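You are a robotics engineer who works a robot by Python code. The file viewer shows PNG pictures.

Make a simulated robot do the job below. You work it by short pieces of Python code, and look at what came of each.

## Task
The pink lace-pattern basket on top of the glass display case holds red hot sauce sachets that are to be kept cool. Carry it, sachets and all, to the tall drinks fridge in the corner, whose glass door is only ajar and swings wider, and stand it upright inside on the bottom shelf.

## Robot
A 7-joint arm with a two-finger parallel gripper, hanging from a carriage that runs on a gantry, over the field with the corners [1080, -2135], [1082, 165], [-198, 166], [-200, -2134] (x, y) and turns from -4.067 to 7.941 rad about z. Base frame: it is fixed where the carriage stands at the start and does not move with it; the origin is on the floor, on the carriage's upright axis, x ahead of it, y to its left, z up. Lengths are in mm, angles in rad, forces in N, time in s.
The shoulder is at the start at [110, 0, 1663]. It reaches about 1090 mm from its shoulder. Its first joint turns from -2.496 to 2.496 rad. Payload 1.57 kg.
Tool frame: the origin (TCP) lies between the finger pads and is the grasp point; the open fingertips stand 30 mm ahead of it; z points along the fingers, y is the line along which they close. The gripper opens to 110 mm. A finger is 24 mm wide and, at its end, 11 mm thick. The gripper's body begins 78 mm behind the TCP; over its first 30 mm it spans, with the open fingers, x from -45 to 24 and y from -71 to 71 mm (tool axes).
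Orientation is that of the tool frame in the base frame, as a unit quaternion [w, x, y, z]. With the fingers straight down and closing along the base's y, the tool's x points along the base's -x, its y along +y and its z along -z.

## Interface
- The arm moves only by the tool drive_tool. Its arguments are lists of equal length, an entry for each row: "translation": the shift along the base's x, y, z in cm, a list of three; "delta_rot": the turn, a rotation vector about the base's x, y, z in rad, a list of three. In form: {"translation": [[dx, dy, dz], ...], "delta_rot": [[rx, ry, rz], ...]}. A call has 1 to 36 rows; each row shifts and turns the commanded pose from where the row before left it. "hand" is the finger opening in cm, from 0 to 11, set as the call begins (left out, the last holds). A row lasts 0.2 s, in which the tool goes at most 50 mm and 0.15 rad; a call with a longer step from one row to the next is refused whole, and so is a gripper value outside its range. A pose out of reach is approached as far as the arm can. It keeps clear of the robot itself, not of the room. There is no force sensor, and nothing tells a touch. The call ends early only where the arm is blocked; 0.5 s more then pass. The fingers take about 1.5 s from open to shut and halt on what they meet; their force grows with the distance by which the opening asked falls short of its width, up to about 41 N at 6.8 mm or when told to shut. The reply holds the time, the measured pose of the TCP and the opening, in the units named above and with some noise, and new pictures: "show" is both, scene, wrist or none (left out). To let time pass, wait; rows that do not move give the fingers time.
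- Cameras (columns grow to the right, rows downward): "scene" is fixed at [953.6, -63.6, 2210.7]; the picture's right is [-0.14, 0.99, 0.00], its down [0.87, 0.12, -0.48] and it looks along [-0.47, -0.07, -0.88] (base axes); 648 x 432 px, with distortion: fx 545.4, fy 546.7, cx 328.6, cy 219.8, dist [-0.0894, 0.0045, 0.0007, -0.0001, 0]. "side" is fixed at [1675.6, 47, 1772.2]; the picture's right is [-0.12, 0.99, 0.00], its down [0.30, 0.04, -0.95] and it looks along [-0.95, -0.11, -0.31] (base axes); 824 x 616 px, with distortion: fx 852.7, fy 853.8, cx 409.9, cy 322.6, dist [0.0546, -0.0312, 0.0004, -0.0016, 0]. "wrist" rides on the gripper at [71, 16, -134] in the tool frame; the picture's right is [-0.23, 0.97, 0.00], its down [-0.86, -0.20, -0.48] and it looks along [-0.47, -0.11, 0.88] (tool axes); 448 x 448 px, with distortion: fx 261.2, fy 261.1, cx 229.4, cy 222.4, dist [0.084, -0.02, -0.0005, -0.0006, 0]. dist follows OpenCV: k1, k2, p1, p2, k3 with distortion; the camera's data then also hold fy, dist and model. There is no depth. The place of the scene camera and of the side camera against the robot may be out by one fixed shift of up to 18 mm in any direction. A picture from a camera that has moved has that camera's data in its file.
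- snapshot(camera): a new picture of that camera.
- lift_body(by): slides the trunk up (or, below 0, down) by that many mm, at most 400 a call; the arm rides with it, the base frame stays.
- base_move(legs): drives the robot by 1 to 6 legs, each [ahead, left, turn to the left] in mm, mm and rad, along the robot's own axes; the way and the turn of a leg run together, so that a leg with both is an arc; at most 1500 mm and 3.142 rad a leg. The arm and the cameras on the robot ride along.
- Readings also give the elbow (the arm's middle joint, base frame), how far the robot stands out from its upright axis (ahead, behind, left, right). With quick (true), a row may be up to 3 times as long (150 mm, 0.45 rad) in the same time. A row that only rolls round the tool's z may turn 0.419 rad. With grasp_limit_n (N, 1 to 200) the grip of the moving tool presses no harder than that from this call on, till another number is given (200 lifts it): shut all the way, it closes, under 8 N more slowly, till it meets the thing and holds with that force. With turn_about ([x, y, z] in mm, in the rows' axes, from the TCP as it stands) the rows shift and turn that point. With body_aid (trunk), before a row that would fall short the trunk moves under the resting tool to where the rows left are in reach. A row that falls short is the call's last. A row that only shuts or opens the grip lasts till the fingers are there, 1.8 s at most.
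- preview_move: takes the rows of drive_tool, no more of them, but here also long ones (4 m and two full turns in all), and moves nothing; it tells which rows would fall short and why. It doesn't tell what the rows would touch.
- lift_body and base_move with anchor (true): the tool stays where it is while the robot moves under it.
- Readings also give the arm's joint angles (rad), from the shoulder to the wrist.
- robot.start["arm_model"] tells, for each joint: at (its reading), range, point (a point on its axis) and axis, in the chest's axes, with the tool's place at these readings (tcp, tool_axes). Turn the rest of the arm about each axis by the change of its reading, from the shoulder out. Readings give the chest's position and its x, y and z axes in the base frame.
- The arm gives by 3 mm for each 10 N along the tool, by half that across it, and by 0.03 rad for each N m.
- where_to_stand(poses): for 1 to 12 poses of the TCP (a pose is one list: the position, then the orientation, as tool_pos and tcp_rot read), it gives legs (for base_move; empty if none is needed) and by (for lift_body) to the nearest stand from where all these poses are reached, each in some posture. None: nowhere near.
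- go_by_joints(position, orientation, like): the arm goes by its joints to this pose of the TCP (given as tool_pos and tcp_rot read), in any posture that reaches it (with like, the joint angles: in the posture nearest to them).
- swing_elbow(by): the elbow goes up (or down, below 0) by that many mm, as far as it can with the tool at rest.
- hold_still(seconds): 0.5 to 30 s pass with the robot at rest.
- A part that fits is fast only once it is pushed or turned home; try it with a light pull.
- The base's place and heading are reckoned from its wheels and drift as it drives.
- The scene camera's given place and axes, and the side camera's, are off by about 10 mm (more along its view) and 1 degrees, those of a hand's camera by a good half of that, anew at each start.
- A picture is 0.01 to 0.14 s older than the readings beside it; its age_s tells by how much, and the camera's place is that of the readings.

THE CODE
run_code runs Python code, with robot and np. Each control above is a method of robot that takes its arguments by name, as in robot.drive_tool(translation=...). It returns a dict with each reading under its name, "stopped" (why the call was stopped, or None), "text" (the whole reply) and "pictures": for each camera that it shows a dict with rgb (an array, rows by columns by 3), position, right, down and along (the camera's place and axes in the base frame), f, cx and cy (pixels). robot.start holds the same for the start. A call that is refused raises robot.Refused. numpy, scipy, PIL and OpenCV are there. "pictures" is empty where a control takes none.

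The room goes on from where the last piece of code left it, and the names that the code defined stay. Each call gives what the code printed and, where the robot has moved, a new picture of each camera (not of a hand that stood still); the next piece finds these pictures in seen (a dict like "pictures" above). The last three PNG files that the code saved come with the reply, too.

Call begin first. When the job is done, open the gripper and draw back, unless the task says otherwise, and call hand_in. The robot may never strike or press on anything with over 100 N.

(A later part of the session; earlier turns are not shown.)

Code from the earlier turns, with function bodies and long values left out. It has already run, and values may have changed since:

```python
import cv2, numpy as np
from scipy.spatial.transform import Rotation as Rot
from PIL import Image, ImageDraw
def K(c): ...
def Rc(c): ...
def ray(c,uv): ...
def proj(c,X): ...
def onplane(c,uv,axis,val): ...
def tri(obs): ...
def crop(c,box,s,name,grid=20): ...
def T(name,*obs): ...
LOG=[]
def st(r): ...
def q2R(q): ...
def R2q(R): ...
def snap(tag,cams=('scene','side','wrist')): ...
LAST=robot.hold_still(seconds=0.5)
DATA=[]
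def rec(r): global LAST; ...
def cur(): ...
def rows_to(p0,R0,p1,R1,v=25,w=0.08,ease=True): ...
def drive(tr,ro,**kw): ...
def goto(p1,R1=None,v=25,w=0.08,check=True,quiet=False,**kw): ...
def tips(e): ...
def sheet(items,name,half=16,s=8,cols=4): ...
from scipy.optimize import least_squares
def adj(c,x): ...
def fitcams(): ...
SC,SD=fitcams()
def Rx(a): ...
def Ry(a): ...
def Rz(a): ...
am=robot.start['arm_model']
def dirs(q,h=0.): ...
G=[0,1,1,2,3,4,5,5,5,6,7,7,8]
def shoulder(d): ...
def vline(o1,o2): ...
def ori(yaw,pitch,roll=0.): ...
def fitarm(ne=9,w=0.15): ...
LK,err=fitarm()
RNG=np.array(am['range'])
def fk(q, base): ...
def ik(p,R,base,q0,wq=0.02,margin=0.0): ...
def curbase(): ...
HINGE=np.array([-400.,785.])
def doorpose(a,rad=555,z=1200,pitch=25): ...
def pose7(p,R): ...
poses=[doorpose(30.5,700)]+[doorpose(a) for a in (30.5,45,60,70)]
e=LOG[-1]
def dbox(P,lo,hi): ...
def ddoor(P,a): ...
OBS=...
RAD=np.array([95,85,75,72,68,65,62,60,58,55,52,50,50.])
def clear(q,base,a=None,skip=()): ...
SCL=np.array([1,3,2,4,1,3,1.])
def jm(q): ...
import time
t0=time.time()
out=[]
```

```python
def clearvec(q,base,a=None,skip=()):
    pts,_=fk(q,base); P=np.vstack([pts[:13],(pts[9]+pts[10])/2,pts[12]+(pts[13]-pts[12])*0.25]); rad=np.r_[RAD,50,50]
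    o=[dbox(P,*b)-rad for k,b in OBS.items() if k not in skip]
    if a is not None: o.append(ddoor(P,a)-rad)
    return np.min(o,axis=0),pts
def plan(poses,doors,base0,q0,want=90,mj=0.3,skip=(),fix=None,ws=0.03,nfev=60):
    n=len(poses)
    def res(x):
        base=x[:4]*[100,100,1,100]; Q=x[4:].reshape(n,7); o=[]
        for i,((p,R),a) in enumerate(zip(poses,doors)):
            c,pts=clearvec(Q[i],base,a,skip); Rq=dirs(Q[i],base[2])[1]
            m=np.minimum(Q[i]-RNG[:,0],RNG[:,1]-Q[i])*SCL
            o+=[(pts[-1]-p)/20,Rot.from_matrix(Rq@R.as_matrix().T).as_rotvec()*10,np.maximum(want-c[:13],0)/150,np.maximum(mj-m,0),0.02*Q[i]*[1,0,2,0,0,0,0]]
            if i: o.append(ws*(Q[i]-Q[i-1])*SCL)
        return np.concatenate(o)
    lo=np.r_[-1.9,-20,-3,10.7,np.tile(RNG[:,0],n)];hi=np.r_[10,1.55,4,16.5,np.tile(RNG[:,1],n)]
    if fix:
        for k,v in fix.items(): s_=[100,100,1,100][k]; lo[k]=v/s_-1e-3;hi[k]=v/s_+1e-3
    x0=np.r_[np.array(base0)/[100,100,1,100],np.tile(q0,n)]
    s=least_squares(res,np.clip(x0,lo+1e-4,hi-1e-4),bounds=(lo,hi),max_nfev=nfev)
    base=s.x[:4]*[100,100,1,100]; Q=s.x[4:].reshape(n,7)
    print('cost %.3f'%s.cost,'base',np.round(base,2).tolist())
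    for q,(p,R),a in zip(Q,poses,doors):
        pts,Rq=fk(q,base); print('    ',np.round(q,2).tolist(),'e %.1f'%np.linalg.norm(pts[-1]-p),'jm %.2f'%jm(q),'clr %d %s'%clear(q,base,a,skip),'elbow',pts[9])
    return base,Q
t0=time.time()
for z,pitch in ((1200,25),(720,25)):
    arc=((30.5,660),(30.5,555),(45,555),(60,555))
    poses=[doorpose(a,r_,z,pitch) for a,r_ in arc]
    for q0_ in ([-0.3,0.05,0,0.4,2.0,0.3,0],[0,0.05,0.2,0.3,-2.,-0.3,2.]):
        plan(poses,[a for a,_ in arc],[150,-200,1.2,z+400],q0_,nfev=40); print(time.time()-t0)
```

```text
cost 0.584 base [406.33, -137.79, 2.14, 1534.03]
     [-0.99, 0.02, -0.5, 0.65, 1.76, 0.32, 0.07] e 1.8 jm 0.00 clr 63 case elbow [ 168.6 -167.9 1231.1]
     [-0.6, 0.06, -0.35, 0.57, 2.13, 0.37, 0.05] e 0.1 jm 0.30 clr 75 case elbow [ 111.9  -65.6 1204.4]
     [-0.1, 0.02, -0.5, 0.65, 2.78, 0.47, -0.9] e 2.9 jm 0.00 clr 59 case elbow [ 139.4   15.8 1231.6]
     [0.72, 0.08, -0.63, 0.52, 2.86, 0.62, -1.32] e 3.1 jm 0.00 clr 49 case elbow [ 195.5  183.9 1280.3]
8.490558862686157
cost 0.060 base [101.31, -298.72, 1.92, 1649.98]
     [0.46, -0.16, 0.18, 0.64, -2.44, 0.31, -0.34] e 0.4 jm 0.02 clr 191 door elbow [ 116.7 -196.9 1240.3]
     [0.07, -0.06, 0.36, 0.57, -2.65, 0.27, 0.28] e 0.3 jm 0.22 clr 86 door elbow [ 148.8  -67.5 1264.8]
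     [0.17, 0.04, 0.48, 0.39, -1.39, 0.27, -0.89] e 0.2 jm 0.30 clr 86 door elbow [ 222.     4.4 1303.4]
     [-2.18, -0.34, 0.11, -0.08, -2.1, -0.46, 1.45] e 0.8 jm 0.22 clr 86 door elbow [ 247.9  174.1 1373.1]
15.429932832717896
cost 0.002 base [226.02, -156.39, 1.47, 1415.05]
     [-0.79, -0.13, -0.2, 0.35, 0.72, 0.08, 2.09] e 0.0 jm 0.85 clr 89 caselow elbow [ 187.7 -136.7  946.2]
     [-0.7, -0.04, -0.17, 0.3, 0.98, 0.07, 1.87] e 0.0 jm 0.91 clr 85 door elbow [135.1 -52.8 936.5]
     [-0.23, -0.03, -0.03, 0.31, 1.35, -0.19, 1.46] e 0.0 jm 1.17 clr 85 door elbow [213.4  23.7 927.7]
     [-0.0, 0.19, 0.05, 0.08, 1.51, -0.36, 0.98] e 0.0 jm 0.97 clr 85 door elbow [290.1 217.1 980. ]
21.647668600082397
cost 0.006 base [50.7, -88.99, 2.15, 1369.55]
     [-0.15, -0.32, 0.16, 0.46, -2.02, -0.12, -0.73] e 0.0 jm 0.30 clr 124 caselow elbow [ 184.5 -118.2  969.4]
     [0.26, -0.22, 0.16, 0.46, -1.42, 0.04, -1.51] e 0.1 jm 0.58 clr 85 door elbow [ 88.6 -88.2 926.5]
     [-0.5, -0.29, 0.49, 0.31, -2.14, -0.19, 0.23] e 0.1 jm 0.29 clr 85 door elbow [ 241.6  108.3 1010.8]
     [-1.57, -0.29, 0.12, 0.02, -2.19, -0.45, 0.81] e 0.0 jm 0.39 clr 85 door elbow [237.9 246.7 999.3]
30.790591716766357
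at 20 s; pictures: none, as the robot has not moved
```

```python
def plan(poses,doors,base0,q0,want=90,mj=0.3,skip=(),fix=None,ws=0.03,nfev=60,s6=0,m6=0.45):
    n=len(poses)
    def res(x):
        base=x[:4]*[100,100,1,100]; Q=x[4:].reshape(n,7); o=[]
        for i,((p,R),a) in enumerate(zip(poses,doors)):
            c,pts=clearvec(Q[i],base,a,skip); Rq=dirs(Q[i],base[2])[1]
            m=np.minimum(Q[i]-RNG[:,0],RNG[:,1]-Q[i])*SCL
            o+=[(pts[-1]-p)/20,Rot.from_matrix(Rq@R.as_matrix().T).as_rotvec()*10,np.maximum(want-c[:11],0)/150,np.maximum(mj-m,0),0.02*Q[i]*[1,0,2,0,0,0,0],[abs(s6)*max(m6-s6*3*Q[i][5],0)]]
            if i: o.append(ws*(Q[i]-Q[i-1])*SCL)
        return np.concatenate(o)
    lo=np.r_[-1.9,-20,-3,10.7,np.tile(RNG[:,0],n)];hi=np.r_[10,1.55,4,16.5,np.tile(RNG[:,1],n)]
    if fix:
        for k,v in fix.items(): s_=[100,100,1,100][k]; lo[k]=v/s_-1e-3;hi[k]=v/s_+1e-3
    x0=np.r_[np.array(base0)/[100,100,1,100],np.tile(q0,n)]
    s=least_squares(res,np.clip(x0,lo+1e-4,hi-1e-4),bounds=(lo,hi),max_nfev=nfev)
    base=s.x[:4]*[100,100,1,100]; Q=s.x[4:].reshape(n,7)
    print('cost %.3f'%s.cost,'base',np.round(base,2).tolist())
    for q,(p,R),a in zip(Q,poses,doors):
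        pts,Rq=fk(q,base); print('    ',np.round(q,2).tolist(),'e %.1f'%np.linalg.norm(pts[-1]-p),'jm %.2f'%jm(q),'clr %d %s'%clear(q,base,a,skip),'elbow',pts[9])
    return base,Q
arc=((30.5,660),(30.5,555),(45,555),(60,555))
for pitch,s6,q0_,b0 in ((25,1,[-0.3,0.0,0.2,0.4,-1.5,0.2,-1.5],[150,-150,1.57,1300]),(15,-1,[-0.5,0,0,0.2,1.5,-0.3,1.5],[150,-150,1.57,1500]),(15,1,[-0.5,0,0,0.2,-1.5,0.3,-1.5],[150,-150,1.57,1500])):
    poses=[doorpose(a,r_,730,pitch) for a,r_ in arc]
    plan(poses,[a for a,_ in arc],b0,q0_,nfev=40,s6=s6,want=120,fix={2:1.57})
print('pick')
for roll in (90,-90):
    plan([([515,-43,1408],ori(0,72,roll)),([515,-43,1490],ori(0,72,roll))],[60,60],[-150,-300,0.3,1640],[0,0.5,0,0.1,2.8*np.sign(roll),0.5,0],s6=1,nfev=40)
print('place')
for roll in (90,-90):
    plan([([-150,330,690],ori(165,72,roll)),([-440,470,665],ori(175,72,roll))],[60,60],[0,0,2.0,1500],[0,0.1,0,0.2,2.5*np.sign(roll),0.2,0],s6=1,nfev=40)
```

```text
cost 0.001 base [104.43, -153.26, 1.57, 1375.45]
     [-0.07, -0.25, -0.1, 0.47, -1.84, 0.16, -1.7] e 0.0 jm 0.50 clr 190 door elbow [  72.9 -194.3  940.4]
     [-0.05, -0.18, -0.22, 0.44, -2.22, 0.17, -1.55] e 0.0 jm 0.64 clr 85 door elbow [  15.6 -110.2  926.6]
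     [0.25, -0.06, 0.05, 0.39, -1.86, 0.34, -1.54] e 0.0 jm 1.00 clr 85 door elbow [140.4   5.8 900.7]
     [0.28, 0.18, 0.11, 0.14, -1.74, 0.45, -1.98] e 0.0 jm 0.68 clr 85 door elbow [240.3 199.7 954.9]
cost 0.001 base [170.67, -58.35, 1.57, 1431.93]
     [-0.15, -0.22, -0.15, 0.3, 2.45, -0.26, 0.11] e 0.0 jm 0.41 clr 189 caselow elbow [ 121.4 -131.2  977.3]
     [-0.15, -0.15, -0.2, 0.27, 2.4, -0.21, 0.1] e 0.1 jm 0.46 clr 96 door elbow [ 82.6 -56.5 959.6]
     [-0.01, -0.09, 0.05, 0.29, 1.99, -0.28, 0.86] e 0.0 jm 0.87 clr 96 door elbow [195.   32.7 935.4]
     [0.17, 0.13, 0.12, 0.08, 1.73, -0.46, 0.77] e 0.0 jm 0.66 clr 96 door elbow [274.5 231.2 964.5]
cost 0.001 base [136.46, -73.09, 1.57, 1408.56]
     [0.07, -0.26, -0.09, 0.35, -1.01, 0.27, -2.68] e 0.0 jm 0.32 clr 201 door elbow [  81.  -155.7  966. ]
     [0.06, -0.2, -0.19, 0.33, -1.24, 0.22, -2.61] e 0.0 jm 0.39 clr 96 door elbow [ 38.3 -81.  949.1]
     [0.15, -0.1, 0.07, 0.32, -1.32, 0.31, -2.1] e 0.0 jm 0.90 clr 96 door elbow [169.1  19.8 918.1]
     [0.22, 0.13, 0.14, 0.1, -1.45, 0.48, -2.28] e 0.0 jm 0.61 clr 96 door elbow [261.2 220.8 951. ]
pick
cost 0.060 base [212.49, -748.61, 1.52, 1650.0]
     [-0.47, 0.58, 0.49, 0.06, 2.72, 0.58, 2.48] e 0.0 jm 0.15 clr 92 basket elbow [ 294.8 -215.3 1645.9]
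     [-0.36, 0.62, 0.4, 0.09, 2.63, 0.64, 2.44] e 0.2 jm 0.08 clr 172 basket elbow [ 298.7 -211.  1695.4]
cost 0.146 base [-189.69, 123.88, 0.99, 1604.89]
     [2.25, 0.61, -0.52, 0.08, -2.85, 0.57, -1.68] e 0.4 jm 0.01 clr 92 basket elbow [ 215.9  -20.7 1627.6]
     [2.12, 0.65, -0.42, 0.1, -2.77, 0.62, -1.68] e 0.3 jm 0.00 clr 155 fridgeTop elbow [ 222.8  -19.1 1678.9]
place
cost 0.003 base [-130.1, -21.73, 1.3, 1438.05]
     [0.41, -0.15, -0.46, 0.48, 2.56, 0.52, -0.74] e 0.0 jm 0.30 clr 118 fridgeL elbow [-226.6  186.3 1044.3]
     [0.07, 0.13, -0.42, 0.08, 2.56, 0.31, 0.49] e 0.1 jm 0.30 clr 16 fridgeUp elbow [-249.9  314.1 1048.3]
cost 0.002 base [79.17, 43.51, 2.1, 1381.57]
     [-0.01, -0.17, 0.28, 0.57, -2.53, 0.47, -1.98] e 0.0 jm 0.30 clr 172 caselow elbow [107.4 175.2 965.4]
     [-0.68, 0.16, 0.23, 0.22, -2.56, 0.39, -2.17] e 0.1 jm 0.30 clr 16 fridgeUp elbow [-183.3  341.6  990.5]
at 20 s; pictures: none, as the robot has not moved
```

```python
r=rec(robot.base_move(legs=[[60,0,0]],anchor=True)); st(r)
r=rec(robot.base_move(legs=[[0,0,1.57]],anchor=True)); st(r); print(r['text'])
print(clear(np.array(r['joint angles']),curbase(),30.5))
```

```text
t 21.8 pos [99.0, 50.5, 1099.0] q [-0.249, 0.247, 0.934, 0.066] open 110.1 stopped None
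   j [-0.866, 0.129, -0.59, 0.353, 2.564, 0.621, -1.431] elbow [128.4, -218.6, 1320.0] base [59.4, -527.4, -0.0] chest [59.1, -529.1, 1585.3]
t 28.0 pos [95.4, 49.2, 1099.3] q [-0.25, 0.243, 0.935, 0.065] open 110.1 stopped None
   j [-0.342, 0.084, -0.588, 0.482, 2.416, 0.689, -1.686] elbow [72.8, -182.2, 1317.8] base [57.6, -527.8, 0.717] chest [58.5, -529.0, 1587.1]
time: 28.0
tool_pos: [95.4, 49.2, 1099.3]
tcp_rot: [-0.25, 0.243, 0.935, 0.065]
opening: 110.1
joint angles: [-0.342, 0.084, -0.588, 0.482, 2.416, 0.689, -1.686]
elbow: [72.8, -182.2, 1317.8]
trunk travel left (down, up): [-525.0, 70.0]
robot x, y, heading: [57.6, -527.8, 0.717]
stands out: [506.0, 140.0, 458.0, 100.0]
chest position: [58.5, -529.0, 1587.1]
chest axes: [[0.7546, 0.6562, 0.0], [-0.6562, 0.7546, 0.0], [0.0, 0.0, 1.0]]
cut short: leg 1
(222.21833455167086, 'case')
at 28 s; pictures: scene, wrist, side
```

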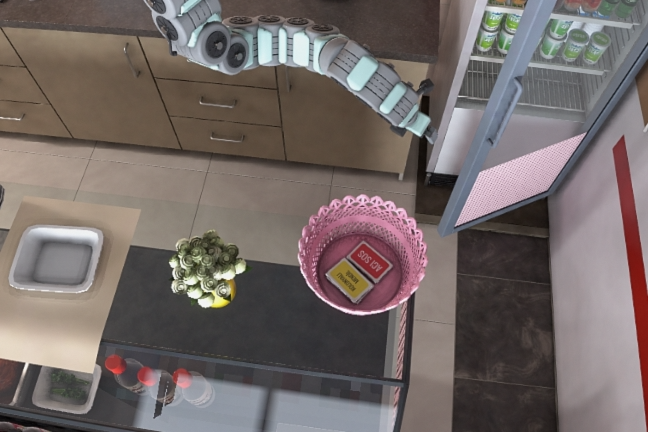

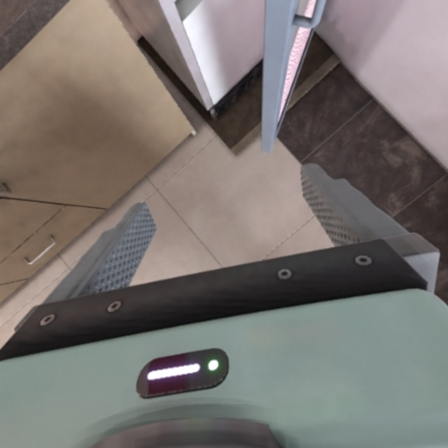

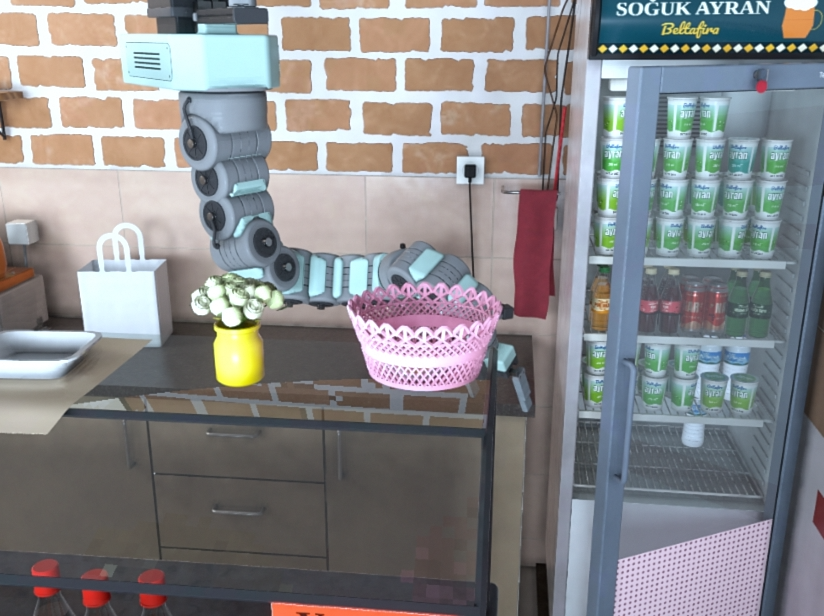

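```python
def curq(): return np.array(LAST['joint angles'])
def pathcheck(q1,a=30.5,skip=(),n=8,verbose=True):
    q0=curq(); b=curbase(); worst=1e9
    for t in np.linspace(0,1,n+1):
        q=q0+(np.array(q1)-q0)*t; pts,_=fk(q,b); c=clear(q,b,a,skip)
        ct=min(float(dbox(pts[-1],*o).min()) for k,o in OBS.items() if k not in skip); ct=min(ct,float(ddoor(pts[-1],a).min()))
        worst=min(worst,c[0],ct-75)
        if verbose: print('  ',round(t,2),pts[-1],'clr %d %s'%c,'tcp clr %d'%ct)
    return worst
def gojoints(q1):
    pts,R=fk(np.array(q1),curbase())
    r=rec(robot.go_by_joints(position=[float(a) for a in pts[-1]],orientation=R2q(Rot.from_matrix(R)),like=[float(a) for a in q1])); st(r); return r
qd=[-0.92,-0.25,-0.1,0.47,1.30,-0.16,1.44]
w=pathcheck(qd); print(w)
if w>80: gojoints(qd)
LK,err=fitarm(); print(LK,err)
```

```text
0.0 [  95.    49.7 1099.6] clr 222 case tcp clr 306
   0.12 [ 165.8   19.3 1017.8] clr 228 case tcp clr 212
   0.25 [239.8 -19.  976.5] clr 201 caselow tcp clr 131
   0.38 [296.8 -44.2 975.9] clr 178 caselow tcp clr 74
   0.5 [ 315.3  -46.6 1000.3] clr 174 caselow tcp clr 67
   0.62 [ 280.7  -35.3 1024.4] clr 186 caselow tcp clr 110
   0.75 [ 194.8  -36.6 1025.5] clr 211 caselow tcp clr 187
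   0.88 [ 79.4 -82.6 993.7] clr 243 caselow tcp clr 292
   1.0 [ -27.7 -195.4  937.7] clr 239 caselow tcp clr 369
-7.0439733500175095
[ 86.8  61.6  69.3  66.1  66.7  64.3 128.6  63.3 236.7] 3.561676565250238
at 28 s; pictures: none, as the robot has not moved
```

```python
qa=[-0.92,-0.1,-0.4,0.5,2.2,0.05,-0.2]
w=pathcheck(qa); print(w)
if w>80:
    gojoints(qa)
    w=pathcheck(qd); print(w)
    if w>80: gojoints(qd)
LK,err=fitarm(); print(LK,err)
```

```text
0.0 [  94.5   49.8 1099.5] clr 222 case tcp clr 305
   0.12 [ 112.5   59.9 1066.6] clr 241 case tcp clr 278
   0.25 [ 132.9   66.1 1044.1] clr 258 case tcp clr 251
   0.38 [ 152.4   69.8 1033.8] clr 262 case tcp clr 229
   0.5 [ 167.5   72.4 1036.3] clr 264 case tcp clr 216
   0.62 [ 174.4   74.  1051. ] clr 265 case tcp clr 215
   0.75 [ 169.8   74.  1076.2] clr 265 case tcp clr 231
   0.88 [ 151.6   70.2 1109.3] clr 264 case tcp clr 264
   1.0 [ 118.9   59.5 1147. ] clr 262 case tcp clr 313
140.73413218369905
t 31.0 pos [118.5, 58.6, 1147.6] q [-0.288, 0.501, 0.566, 0.589] open 110.1 stopped None
   j [-0.92, -0.098, -0.403, 0.499, 2.183, 0.051, -0.195] elbow [-8.6, -410.4, 1185.0] base [57.6, -527.8, 0.717] chest [58.5, -529.0, 1586.9]
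   0.0 [ 117.8   61.4 1147.5] clr 262 case tcp clr 311
   0.12 [ 114.    43.6 1137. ] clr 262 case tcp clr 311
   0.25 [ 102.4   24.9 1124.1] clr 261 case tcp clr 313
   0.38 [  84.2    4.  1106.8] clr 261 case tcp clr 321
   0.5 [  61.2  -21.1 1083.8] clr 261 case tcp clr 332
   0.62 [  35.9  -52.2 1054.6] clr 262 case tcp clr 347
   0.75 [  10.7  -90.9 1019.6] clr 262 case tcp clr 364
   0.88 [ -11.4 -138.5  980.1] clr 253 caselow tcp clr 381
   1.0 [ -27.8 -195.6  937.9] clr 240 caselow tcp clr 369
236.0346404895792
t 33.3 pos [-27.9, -195.5, 938.1] q [-0.464, 0.417, 0.735, 0.266] open 110.1 stopped None
   j [-0.827, -0.253, -0.11, 0.469, 1.276, -0.19, 1.4] elbow [92.5, -602.2, 1152.6] base [57.6, -527.8, 0.717] chest [58.2, -528.3, 1587.5]
[ 90.9  58.7  69.6  69.2  64.5  64.6 126.   64.9 233.9] 3.5851282817991432
at 33 s; pictures: scene, wrist, side
```

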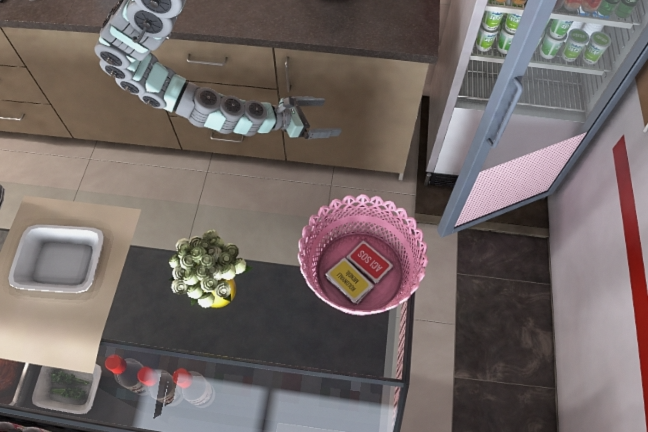

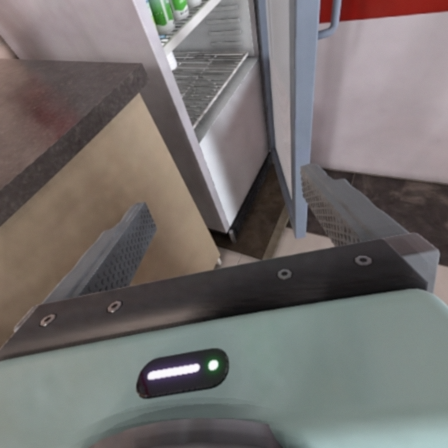

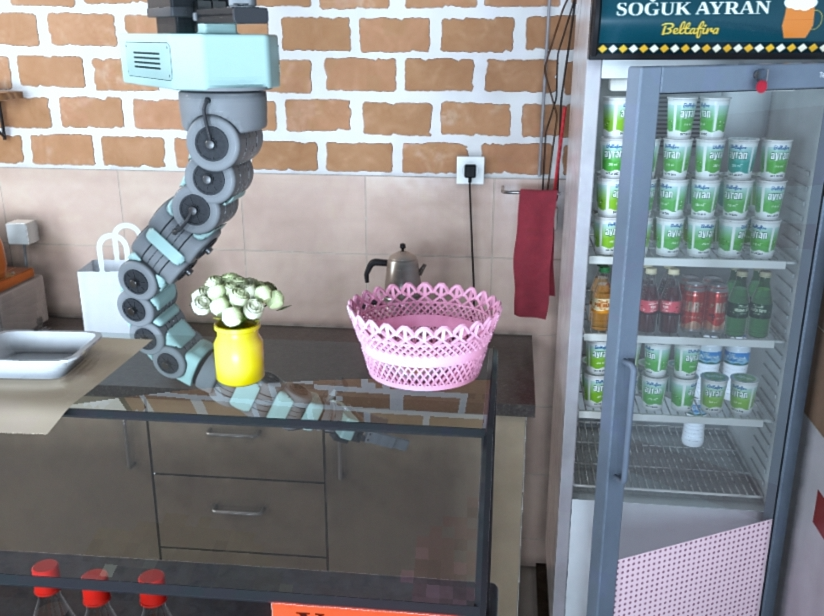

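```python
snap('e0')
def base_to(x,y,h=None,anchor=False):
    b=LAST['robot x, y, heading']; d=Rz(-b[2])@[x-b[0],y-b[1],0]; legs=[]
    if np.hypot(d[0],d[1])>3: legs.append([float(d[0]),float(d[1]),0.])
    if h is not None and abs(h-b[2])>0.01: legs.append([0.,0.,float(h-b[2])])
    kw={'anchor':True} if anchor else {}
    r=rec(robot.base_move(legs=legs,**kw)); st(r)
    tail=r['text'].split('chest axes')[1].split('\n')[1:]
    if tail: print('   ',tail)
    return r
r=base_to(57.6,-527.8,1.57,anchor=True)
print(clear(curq(),curbase(),30.5))
st(rec(robot.lift_body(by=-205)))
base_to(105,-300); rec(robot.hold_still(seconds=0.5)); snap('e1')
print(LAST['stands out'])
```

```text
t 40.8 pos [-36.0, -199.0, 937.1] q [-0.467, 0.41, 0.739, 0.261] open 110.1 stopped None
   j [-0.049, -0.281, 0.171, 0.468, 2.075, -0.113, 1.152] elbow [139.2, -588.1, 1165.2] base [59.0, -533.8, 1.592] chest [58.9, -528.7, 1586.2]
(236.8321649318325, 'caselow')
t 43.8 pos [-36.6, -197.0, 732.3] q [-0.467, 0.41, 0.739, 0.261] open 110.1 stopped None
   j [-0.04, -0.281, 0.173, 0.469, 2.063, -0.115, 1.166] elbow [135.4, -588.2, 961.0] base [59.0, -533.8, 1.592] chest [58.3, -528.4, 1381.7]
t 45.8 pos [9.0, 41.0, 733.4] q [-0.468, 0.407, 0.74, 0.26] open 110.1 stopped None
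   j [-0.037, -0.281, 0.173, 0.469, 2.063, -0.117, 1.162] elbow [183.0, -345.4, 960.9] base [104.3, -287.4, 1.592] chest [104.3, -290.6, 1381.5]
[395.0, 177.0, 160.0, 142.0]
at 46 s; pictures: scene, wrist, side
```

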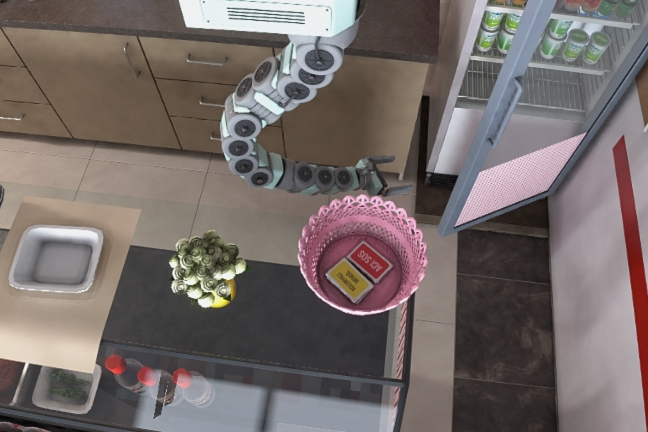

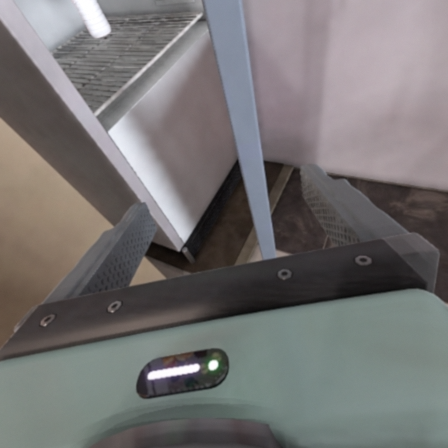

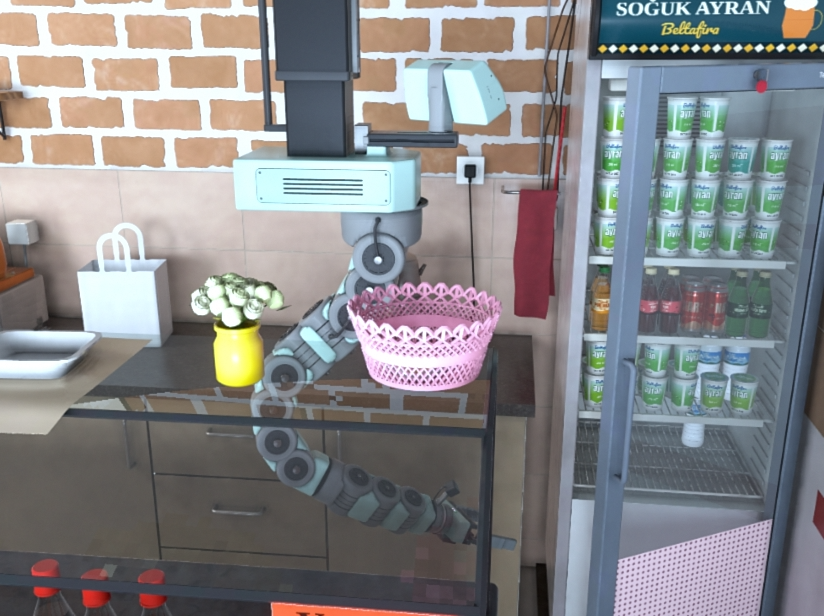

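```python
print('head',onplane(SD,(405,59),0,150),onplane(SD,(505,105),0,150),onplane(SD,(490,126),0,150),onplane(SD,(370,147),0,130),'housing',onplane(SD,(235,155),0,200),onplane(SD,(420,210),0,200))
E={e['tag']:e for e in LOG}
def overlay(c,lines,name,s=2,box=None):
    im=Image.fromarray(c['rgb']); box=box or (0,0,im.width,im.height); im=im.crop(box); im=im.resize((im.width*s,im.height*s),Image.BICUBIC); d=ImageDraw.Draw(im)
    for L,col in lines:
        L=np.array(L,float); P=np.vstack([np.linspace(L[i],L[i+1],12) for i in range(len(L)-1)]) if len(L)>1 else L
        Y=(P-np.array(c['position']))@Rc(c).T; ok=(Y[:,2]>20)&(np.hypot(Y[:,0],Y[:,1])<1.4*Y[:,2])
        uv=(proj(c,P)-box[:2]+.5)*s
        if len(P)==1 and ok[0]: d.ellipse([uv[0,0]-3,uv[0,1]-3,uv[0,0]+3,uv[0,1]+3],outline=col)
        for i in range(len(P)-1):
            if ok[i] and ok[i+1]: d.line([tuple(uv[i]),tuple(uv[i+1])],fill=col)
    if name: im.save(name)
    return im
FR=[([[-464,261,592],[-466,757,590]],'red'),([[-420,255,573],[-424,756,573]],'lime'),([[-455,280,801],[-455,732,801]],'red'),([[-108,301,100],[-108,301,1700]],'yellow'),([[-137,281,100],[-137,281,1700]],'cyan')]
overlay(E['e1']['wrist'],FR,'a.png',3,(0,0,448,300)); overlay(E['e0']['wrist'],FR,'b.png',3,(0,0,448,300)); _=overlay(E['d1']['wrist'],FR,'c.png',3,(0,0,448,300))
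```

```text
head [ 150.  -122.1 1728.9] [ 150.    50.5 1653.5] [ 150.    25.7 1618.3] [ 130.  -189.3 1578.3] housing [ 200.  -417.5 1570.1] [ 200.   -91.5 1479.1]
at 46 s; pictures: a.png, b.png, c.png
```

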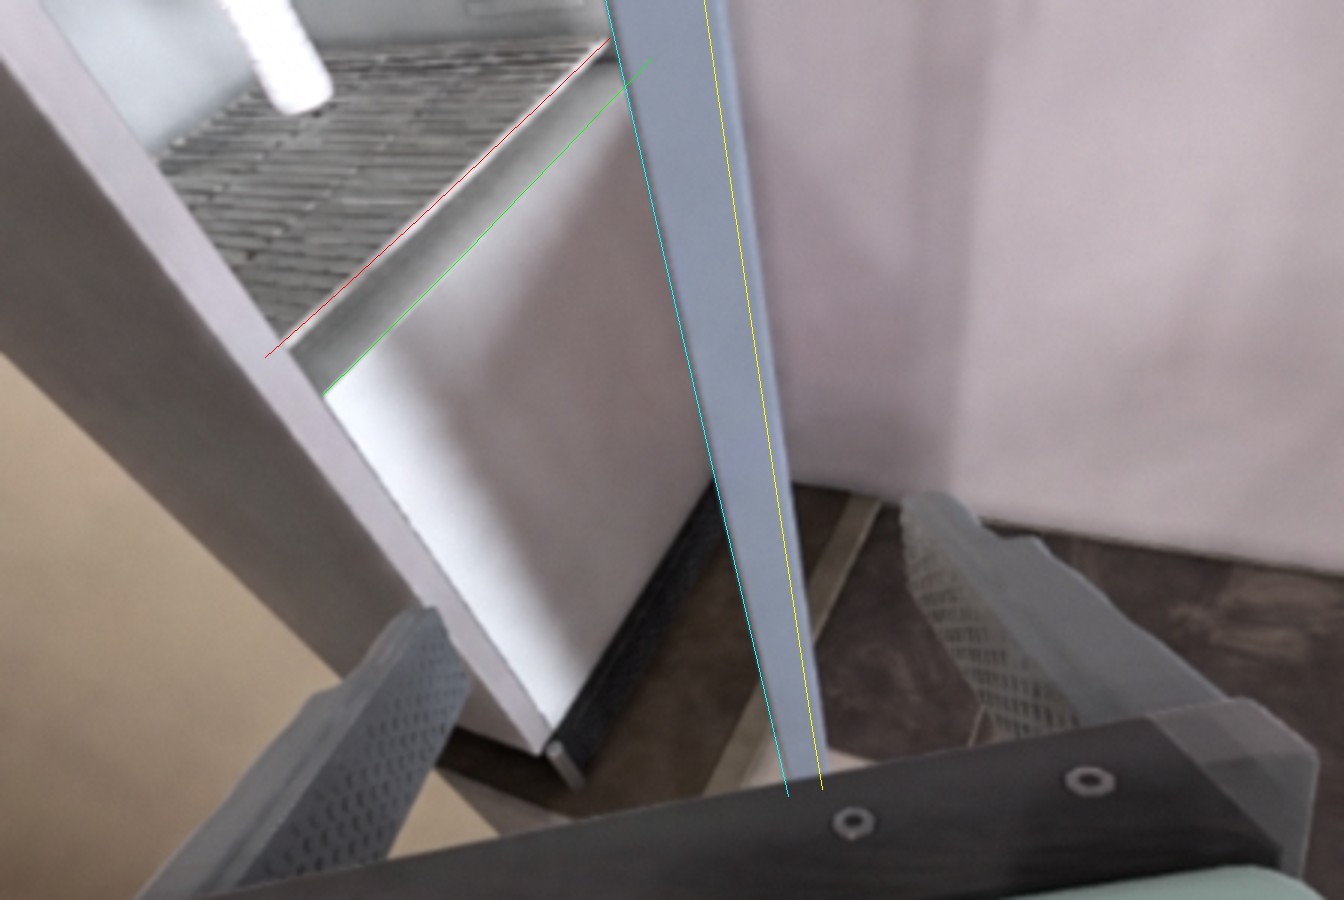

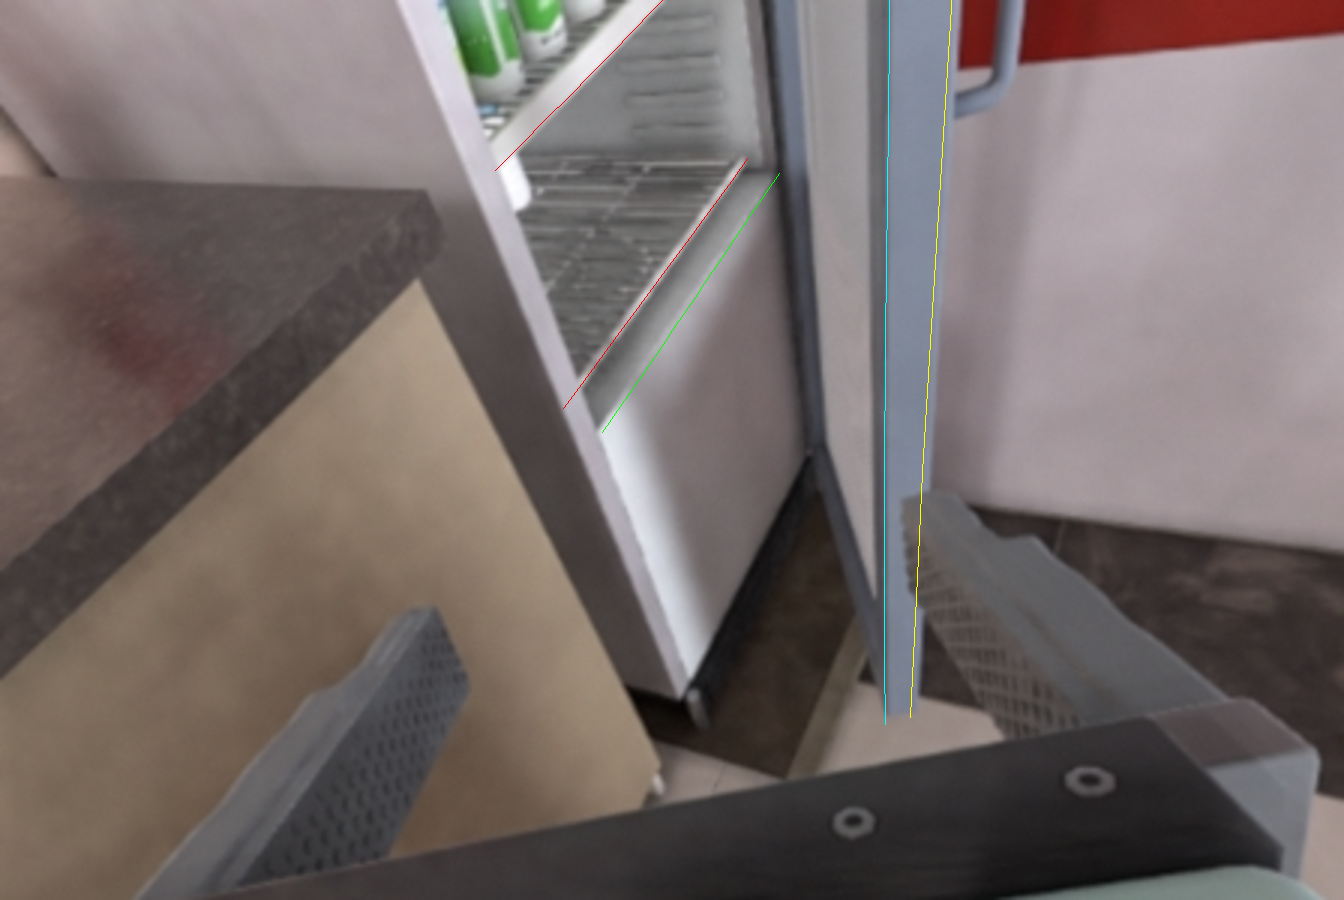

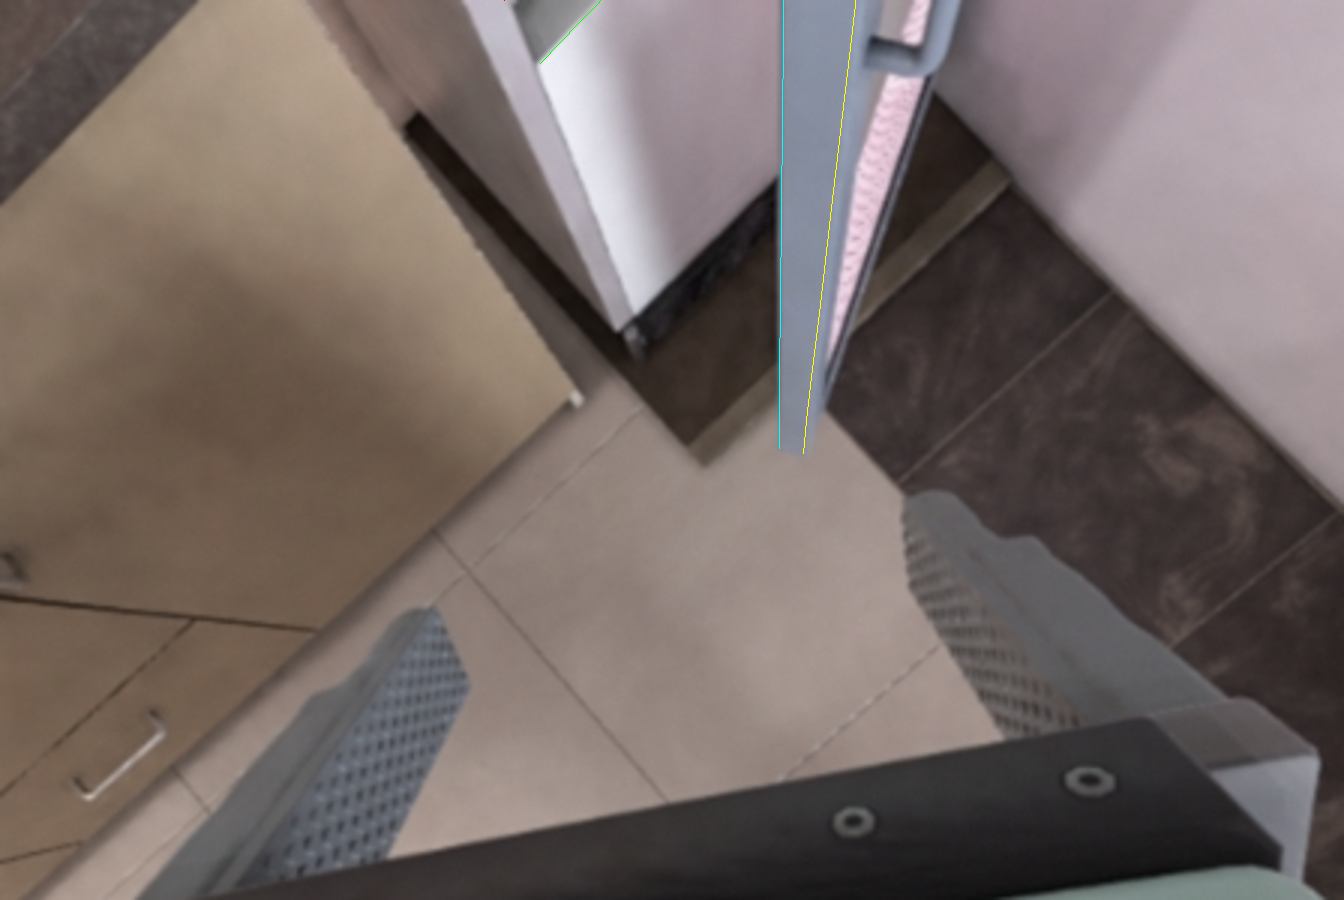

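```python
HINGE=np.array([-408.,783.]); EDGE=np.array([-120.,292.]); dv=EDGE-HINGE
A0=np.degrees(np.arctan2(dv[0],-dv[1])); DR=np.linalg.norm(dv); print(A0,DR,E['e1']['wrist']['position'])
def headclear(base,a):
    h=base[2]; P=np.array([[base[0]+r*np.cos(h)-l*np.sin(h),base[1]+r*np.sin(h)+l*np.cos(h),base[3]+z] for r,l,z in 
       [(344,90,270),(344,-90,270),(344,0,270),(250,90,340),(250,-90,340),(200,100,100),(200,-100,100),(-140,100,100),(-140,-100,100)]])
    o={k:float(dbox(P,*b).min()) for k,b in OBS.items()}; o['door']=float(ddoor(P,a).min()); k=min(o,key=o.get); return round(o[k]),k
base_to(105,-165)
p,R=doorpose(A0,DR+70,730,25)
goto(p,R,v=15); snap('e2')
print(clear(curq(),curbase(),A0),headclear(curbase(),A0),headclear(curbase(),60))
def doorlines(a):
    u=np.array([np.sin(np.radians(a)),-np.cos(np.radians(a))]); n=np.array([-u[1],u[0]]); e=HINGE+DR*u
    return [([[*(e+21*n),100],[*(e+21*n),1700]],'yellow'),([[*(e-21*n),100],[*(e-21*n),1700]],'cyan')]
_=overlay(LOG[-1]['wrist'],FR[:3]+doorlines(A0),'a.png',3,(0,0,448,300))
```

```text
30.39409747157453 569.2319386682374 [ 72.5 -27.5 854.7]
t 47.8 pos [10.4, 161.5, 732.8] q [-0.468, 0.407, 0.74, 0.26] open 110.1 stopped None
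   j [-0.037, -0.281, 0.173, 0.469, 2.063, -0.117, 1.162] elbow [181.4, -227.8, 959.3] base [107.4, -172.7, 1.594] chest [106.2, -169.4, 1380.8]
t 50.4 pos [-85.3, 232.5, 730.0] q [-0.466, 0.421, 0.73, 0.267] open 110.1 stopped None
   j [-0.723, -0.206, 0.009, 0.456, 1.95, 0.072, 1.299] elbow [170.3, -130.3, 924.1] base [107.4, -172.2, 1.594] chest [106.2, -169.0, 1380.8]
(107.81783744750317, 'caselow') (159, 'door') (294, 'case')
at 50 s; pictures: scene, wrist, side, a.png
```

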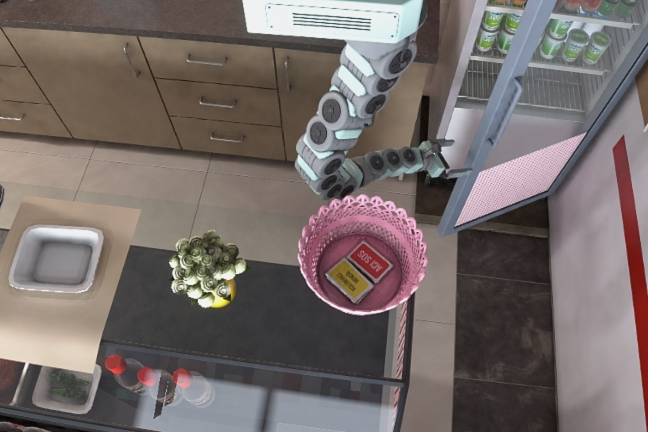

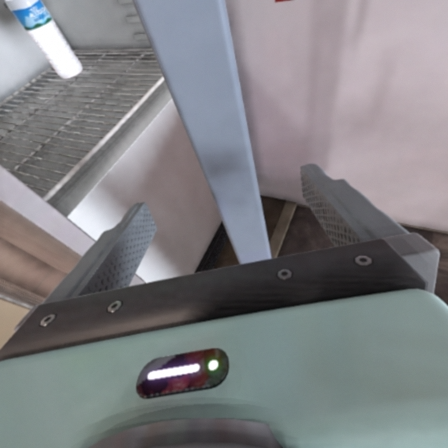

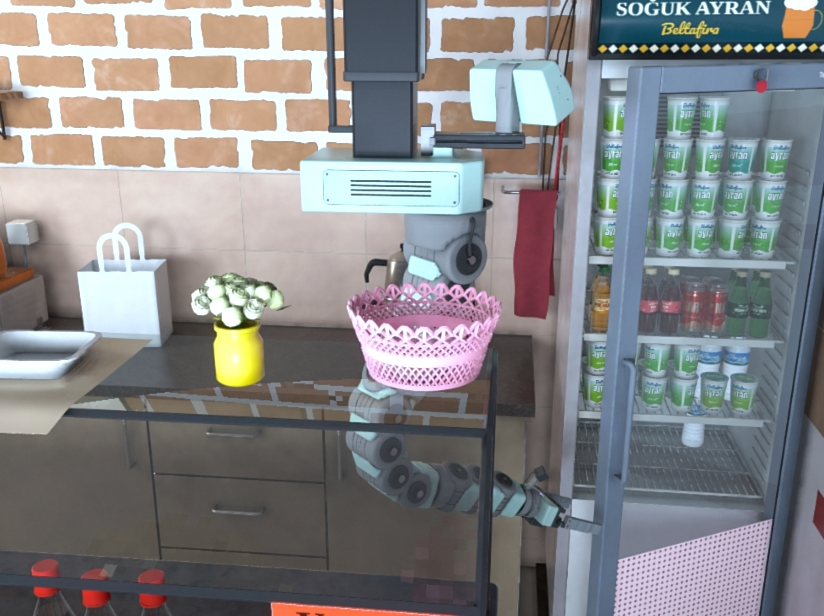

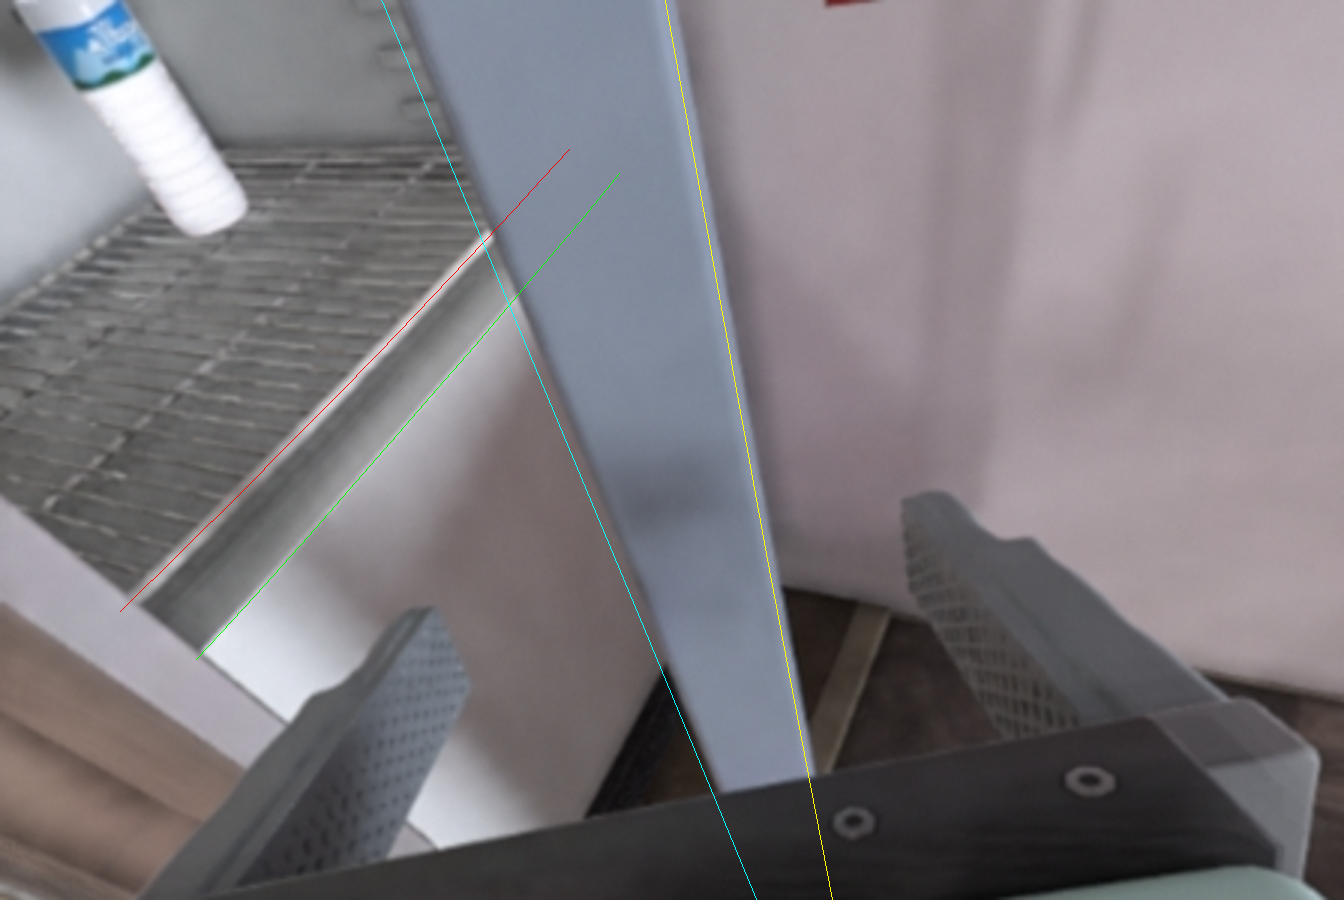

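```python
A0=30.7
def rep(a,skip=()): print('    clr %d %s'%clear(curq(),curbase(),None,skip),'jm %.2f'%jm(curq()))
for rad in (DR+25,DR-10):
    p,R=doorpose(A0,rad,730,25); goto(p,R,v=10); rep(A0)
r=drive([[0,0,0]]*2,[[0,0,0]]*2,hand=5.8); st(r); snap('e3')
_=overlay(LOG[-1]['wrist'],doorlines(A0),'a.png',3,(0,0,448,300))
```

```text
t 52.4 pos [-103.9, 274.7, 729.8] q [-0.466, 0.415, 0.734, 0.267] open 110.1 stopped None
   j [-0.815, -0.173, 0.08, 0.442, 2.126, 0.112, 1.285] elbow [173.4, -77.7, 917.1] base [107.4, -172.2, 1.594] chest [106.2, -168.9, 1380.8]
    clr 101 caselow jm 0.74
t 54.0 pos [-122.6, 298.5, 730.6] q [-0.469, 0.417, 0.733, 0.264] open 110.1 stopped None
   j [-0.848, -0.147, 0.108, 0.428, 2.211, 0.12, 1.274] elbow [161.9, -45.7, 914.8] base [107.4, -172.2, 1.594] chest [106.1, -168.9, 1380.8]
    clr 108 caselow jm 0.65
t 55.4 pos [-122.7, 299.0, 730.6] q [-0.469, 0.417, 0.733, 0.263] open 58.1 stopped None
   j [-0.848, -0.147, 0.108, 0.428, 2.213, 0.12, 1.274] elbow [161.9, -45.7, 914.8] base [107.4, -172.2, 1.594] chest [106.2, -168.9, 1380.8]
at 55 s; pictures: scene, wrist, side, a.png
```

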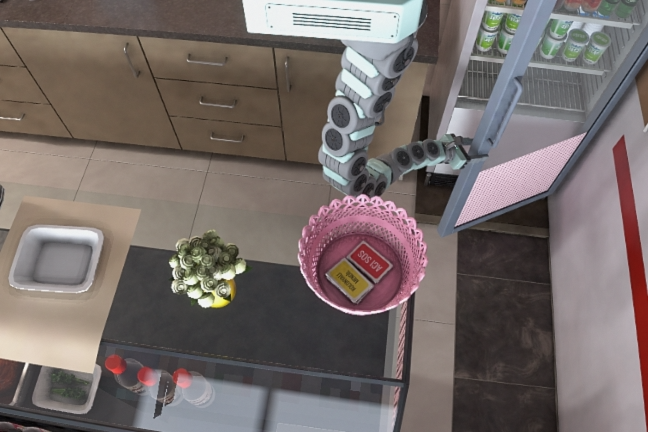

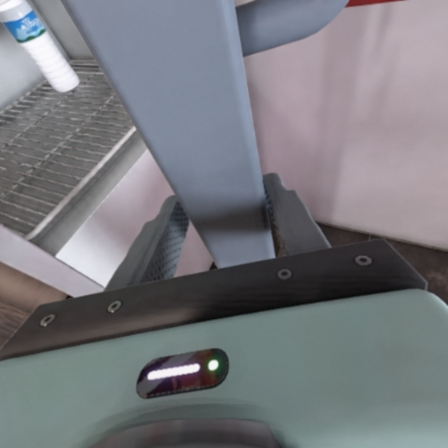

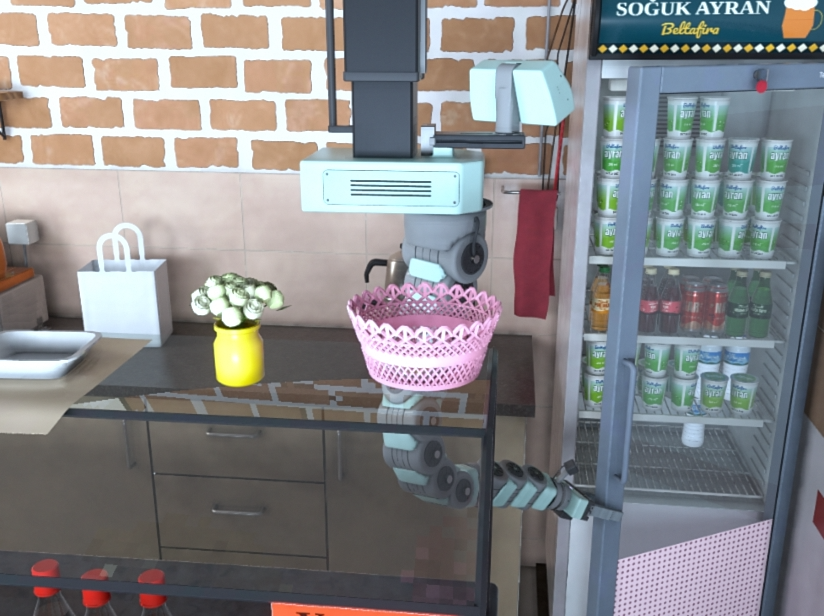

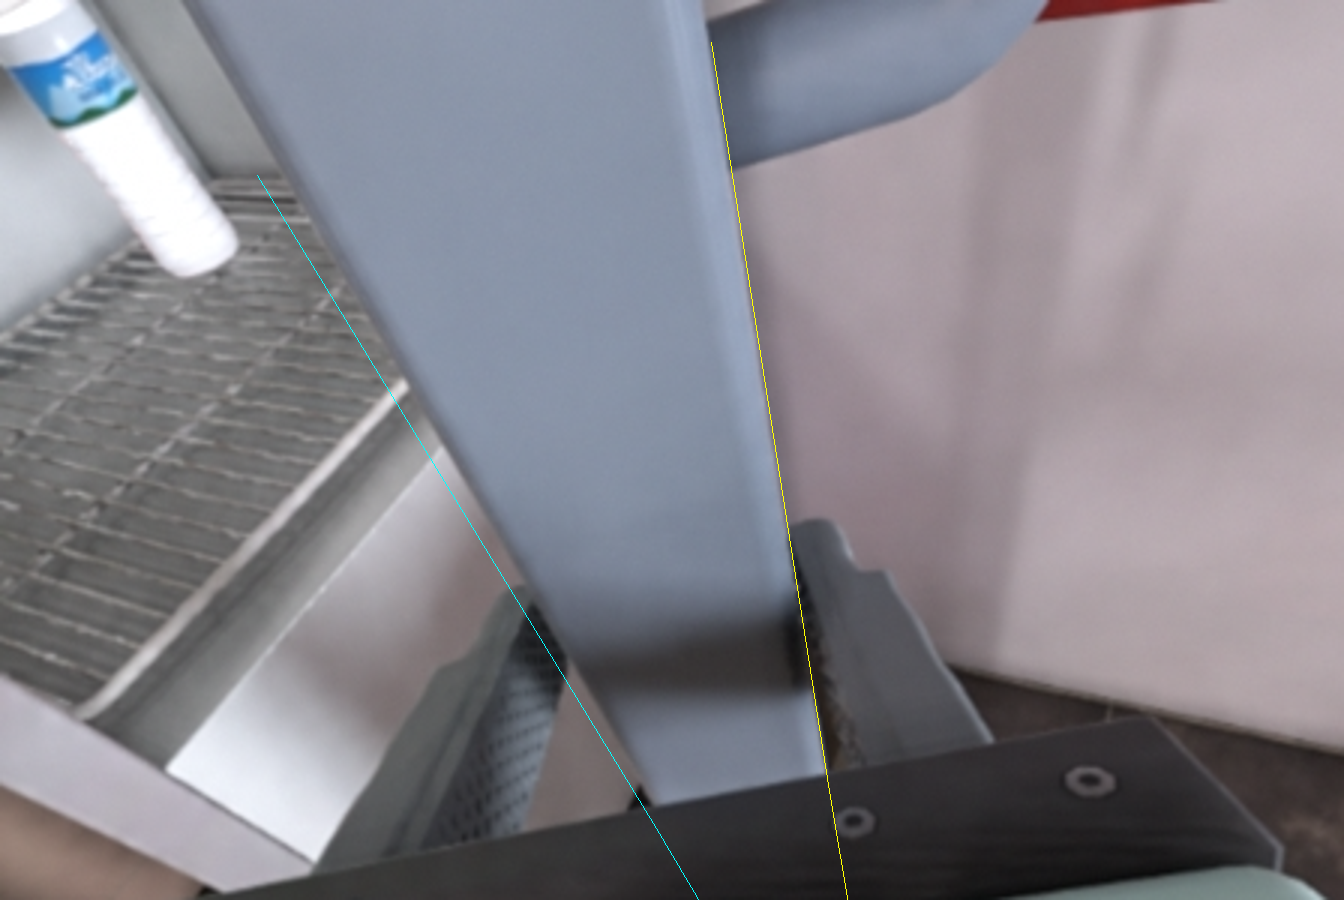

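```python
def path(poses,**kw):
    p0,R0=cur(); tr=[];ro=[]
    for p,R in poses:
        tr.append((np.array(p)-p0)/10); ro.append((R*R0.inv()).as_rotvec()); p0,R0=np.array(p,float),R
    pv=robot.preview_move(translation=[[float(a) for a in t] for t in tr[:36]],delta_rot=[[float(a) for a in t] for t in ro[:36]])
    if 'every row is in reach' not in pv['text']:
        print('PREVIEW:',pv['text']); raise RuntimeError('not in reach')
    r=drive(tr,ro,**kw); st(r)
    if r['stopped']: raise RuntimeError('stopped')
    return r
def swing(a0,a1,rad,z=730,step=0.7):
    n=int(np.ceil(abs(a1-a0)/step))+2; t=np.linspace(0,1,n+1)[1:]; t=0.5*t+0.5*(3*t**2-2*t**3)
    return path([doorpose(a0+(a1-a0)*k,rad,z,25) for k in t])
a=A0
for a1 in (37,44):
    swing(a,a1,DR-10); a=a1; rep(a)
    if clear(curq(),curbase())[0]<45: break
snap('e4')
_=overlay(LOG[-1]['wrist'],doorlines(a),'a.png',2)
```

```text
t 58.3 pos [-71.6, 337.0, 730.7] q [-0.477, 0.379, 0.756, 0.241] open 58.1 stopped None
   j [-0.742, -0.15, 0.276, 0.405, 2.381, 0.049, 1.363] elbow [212.2, -1.2, 934.7] base [107.4, -172.2, 1.594] chest [106.2, -169.0, 1380.8]
    clr 75 caselow jm 0.48
t 61.2 pos [-20.8, 380.9, 730.0] q [-0.498, 0.329, 0.774, 0.212] open 58.1 stopped None
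   j [-0.525, -0.101, 0.342, 0.337, 2.363, -0.113, 1.358] elbow [236.4, 28.8, 940.1] base [107.4, -172.2, 1.594] chest [106.3, -169.0, 1380.8]
    clr 74 caselow jm 0.50
at 61 s; pictures: scene, wrist, side, a.png
```

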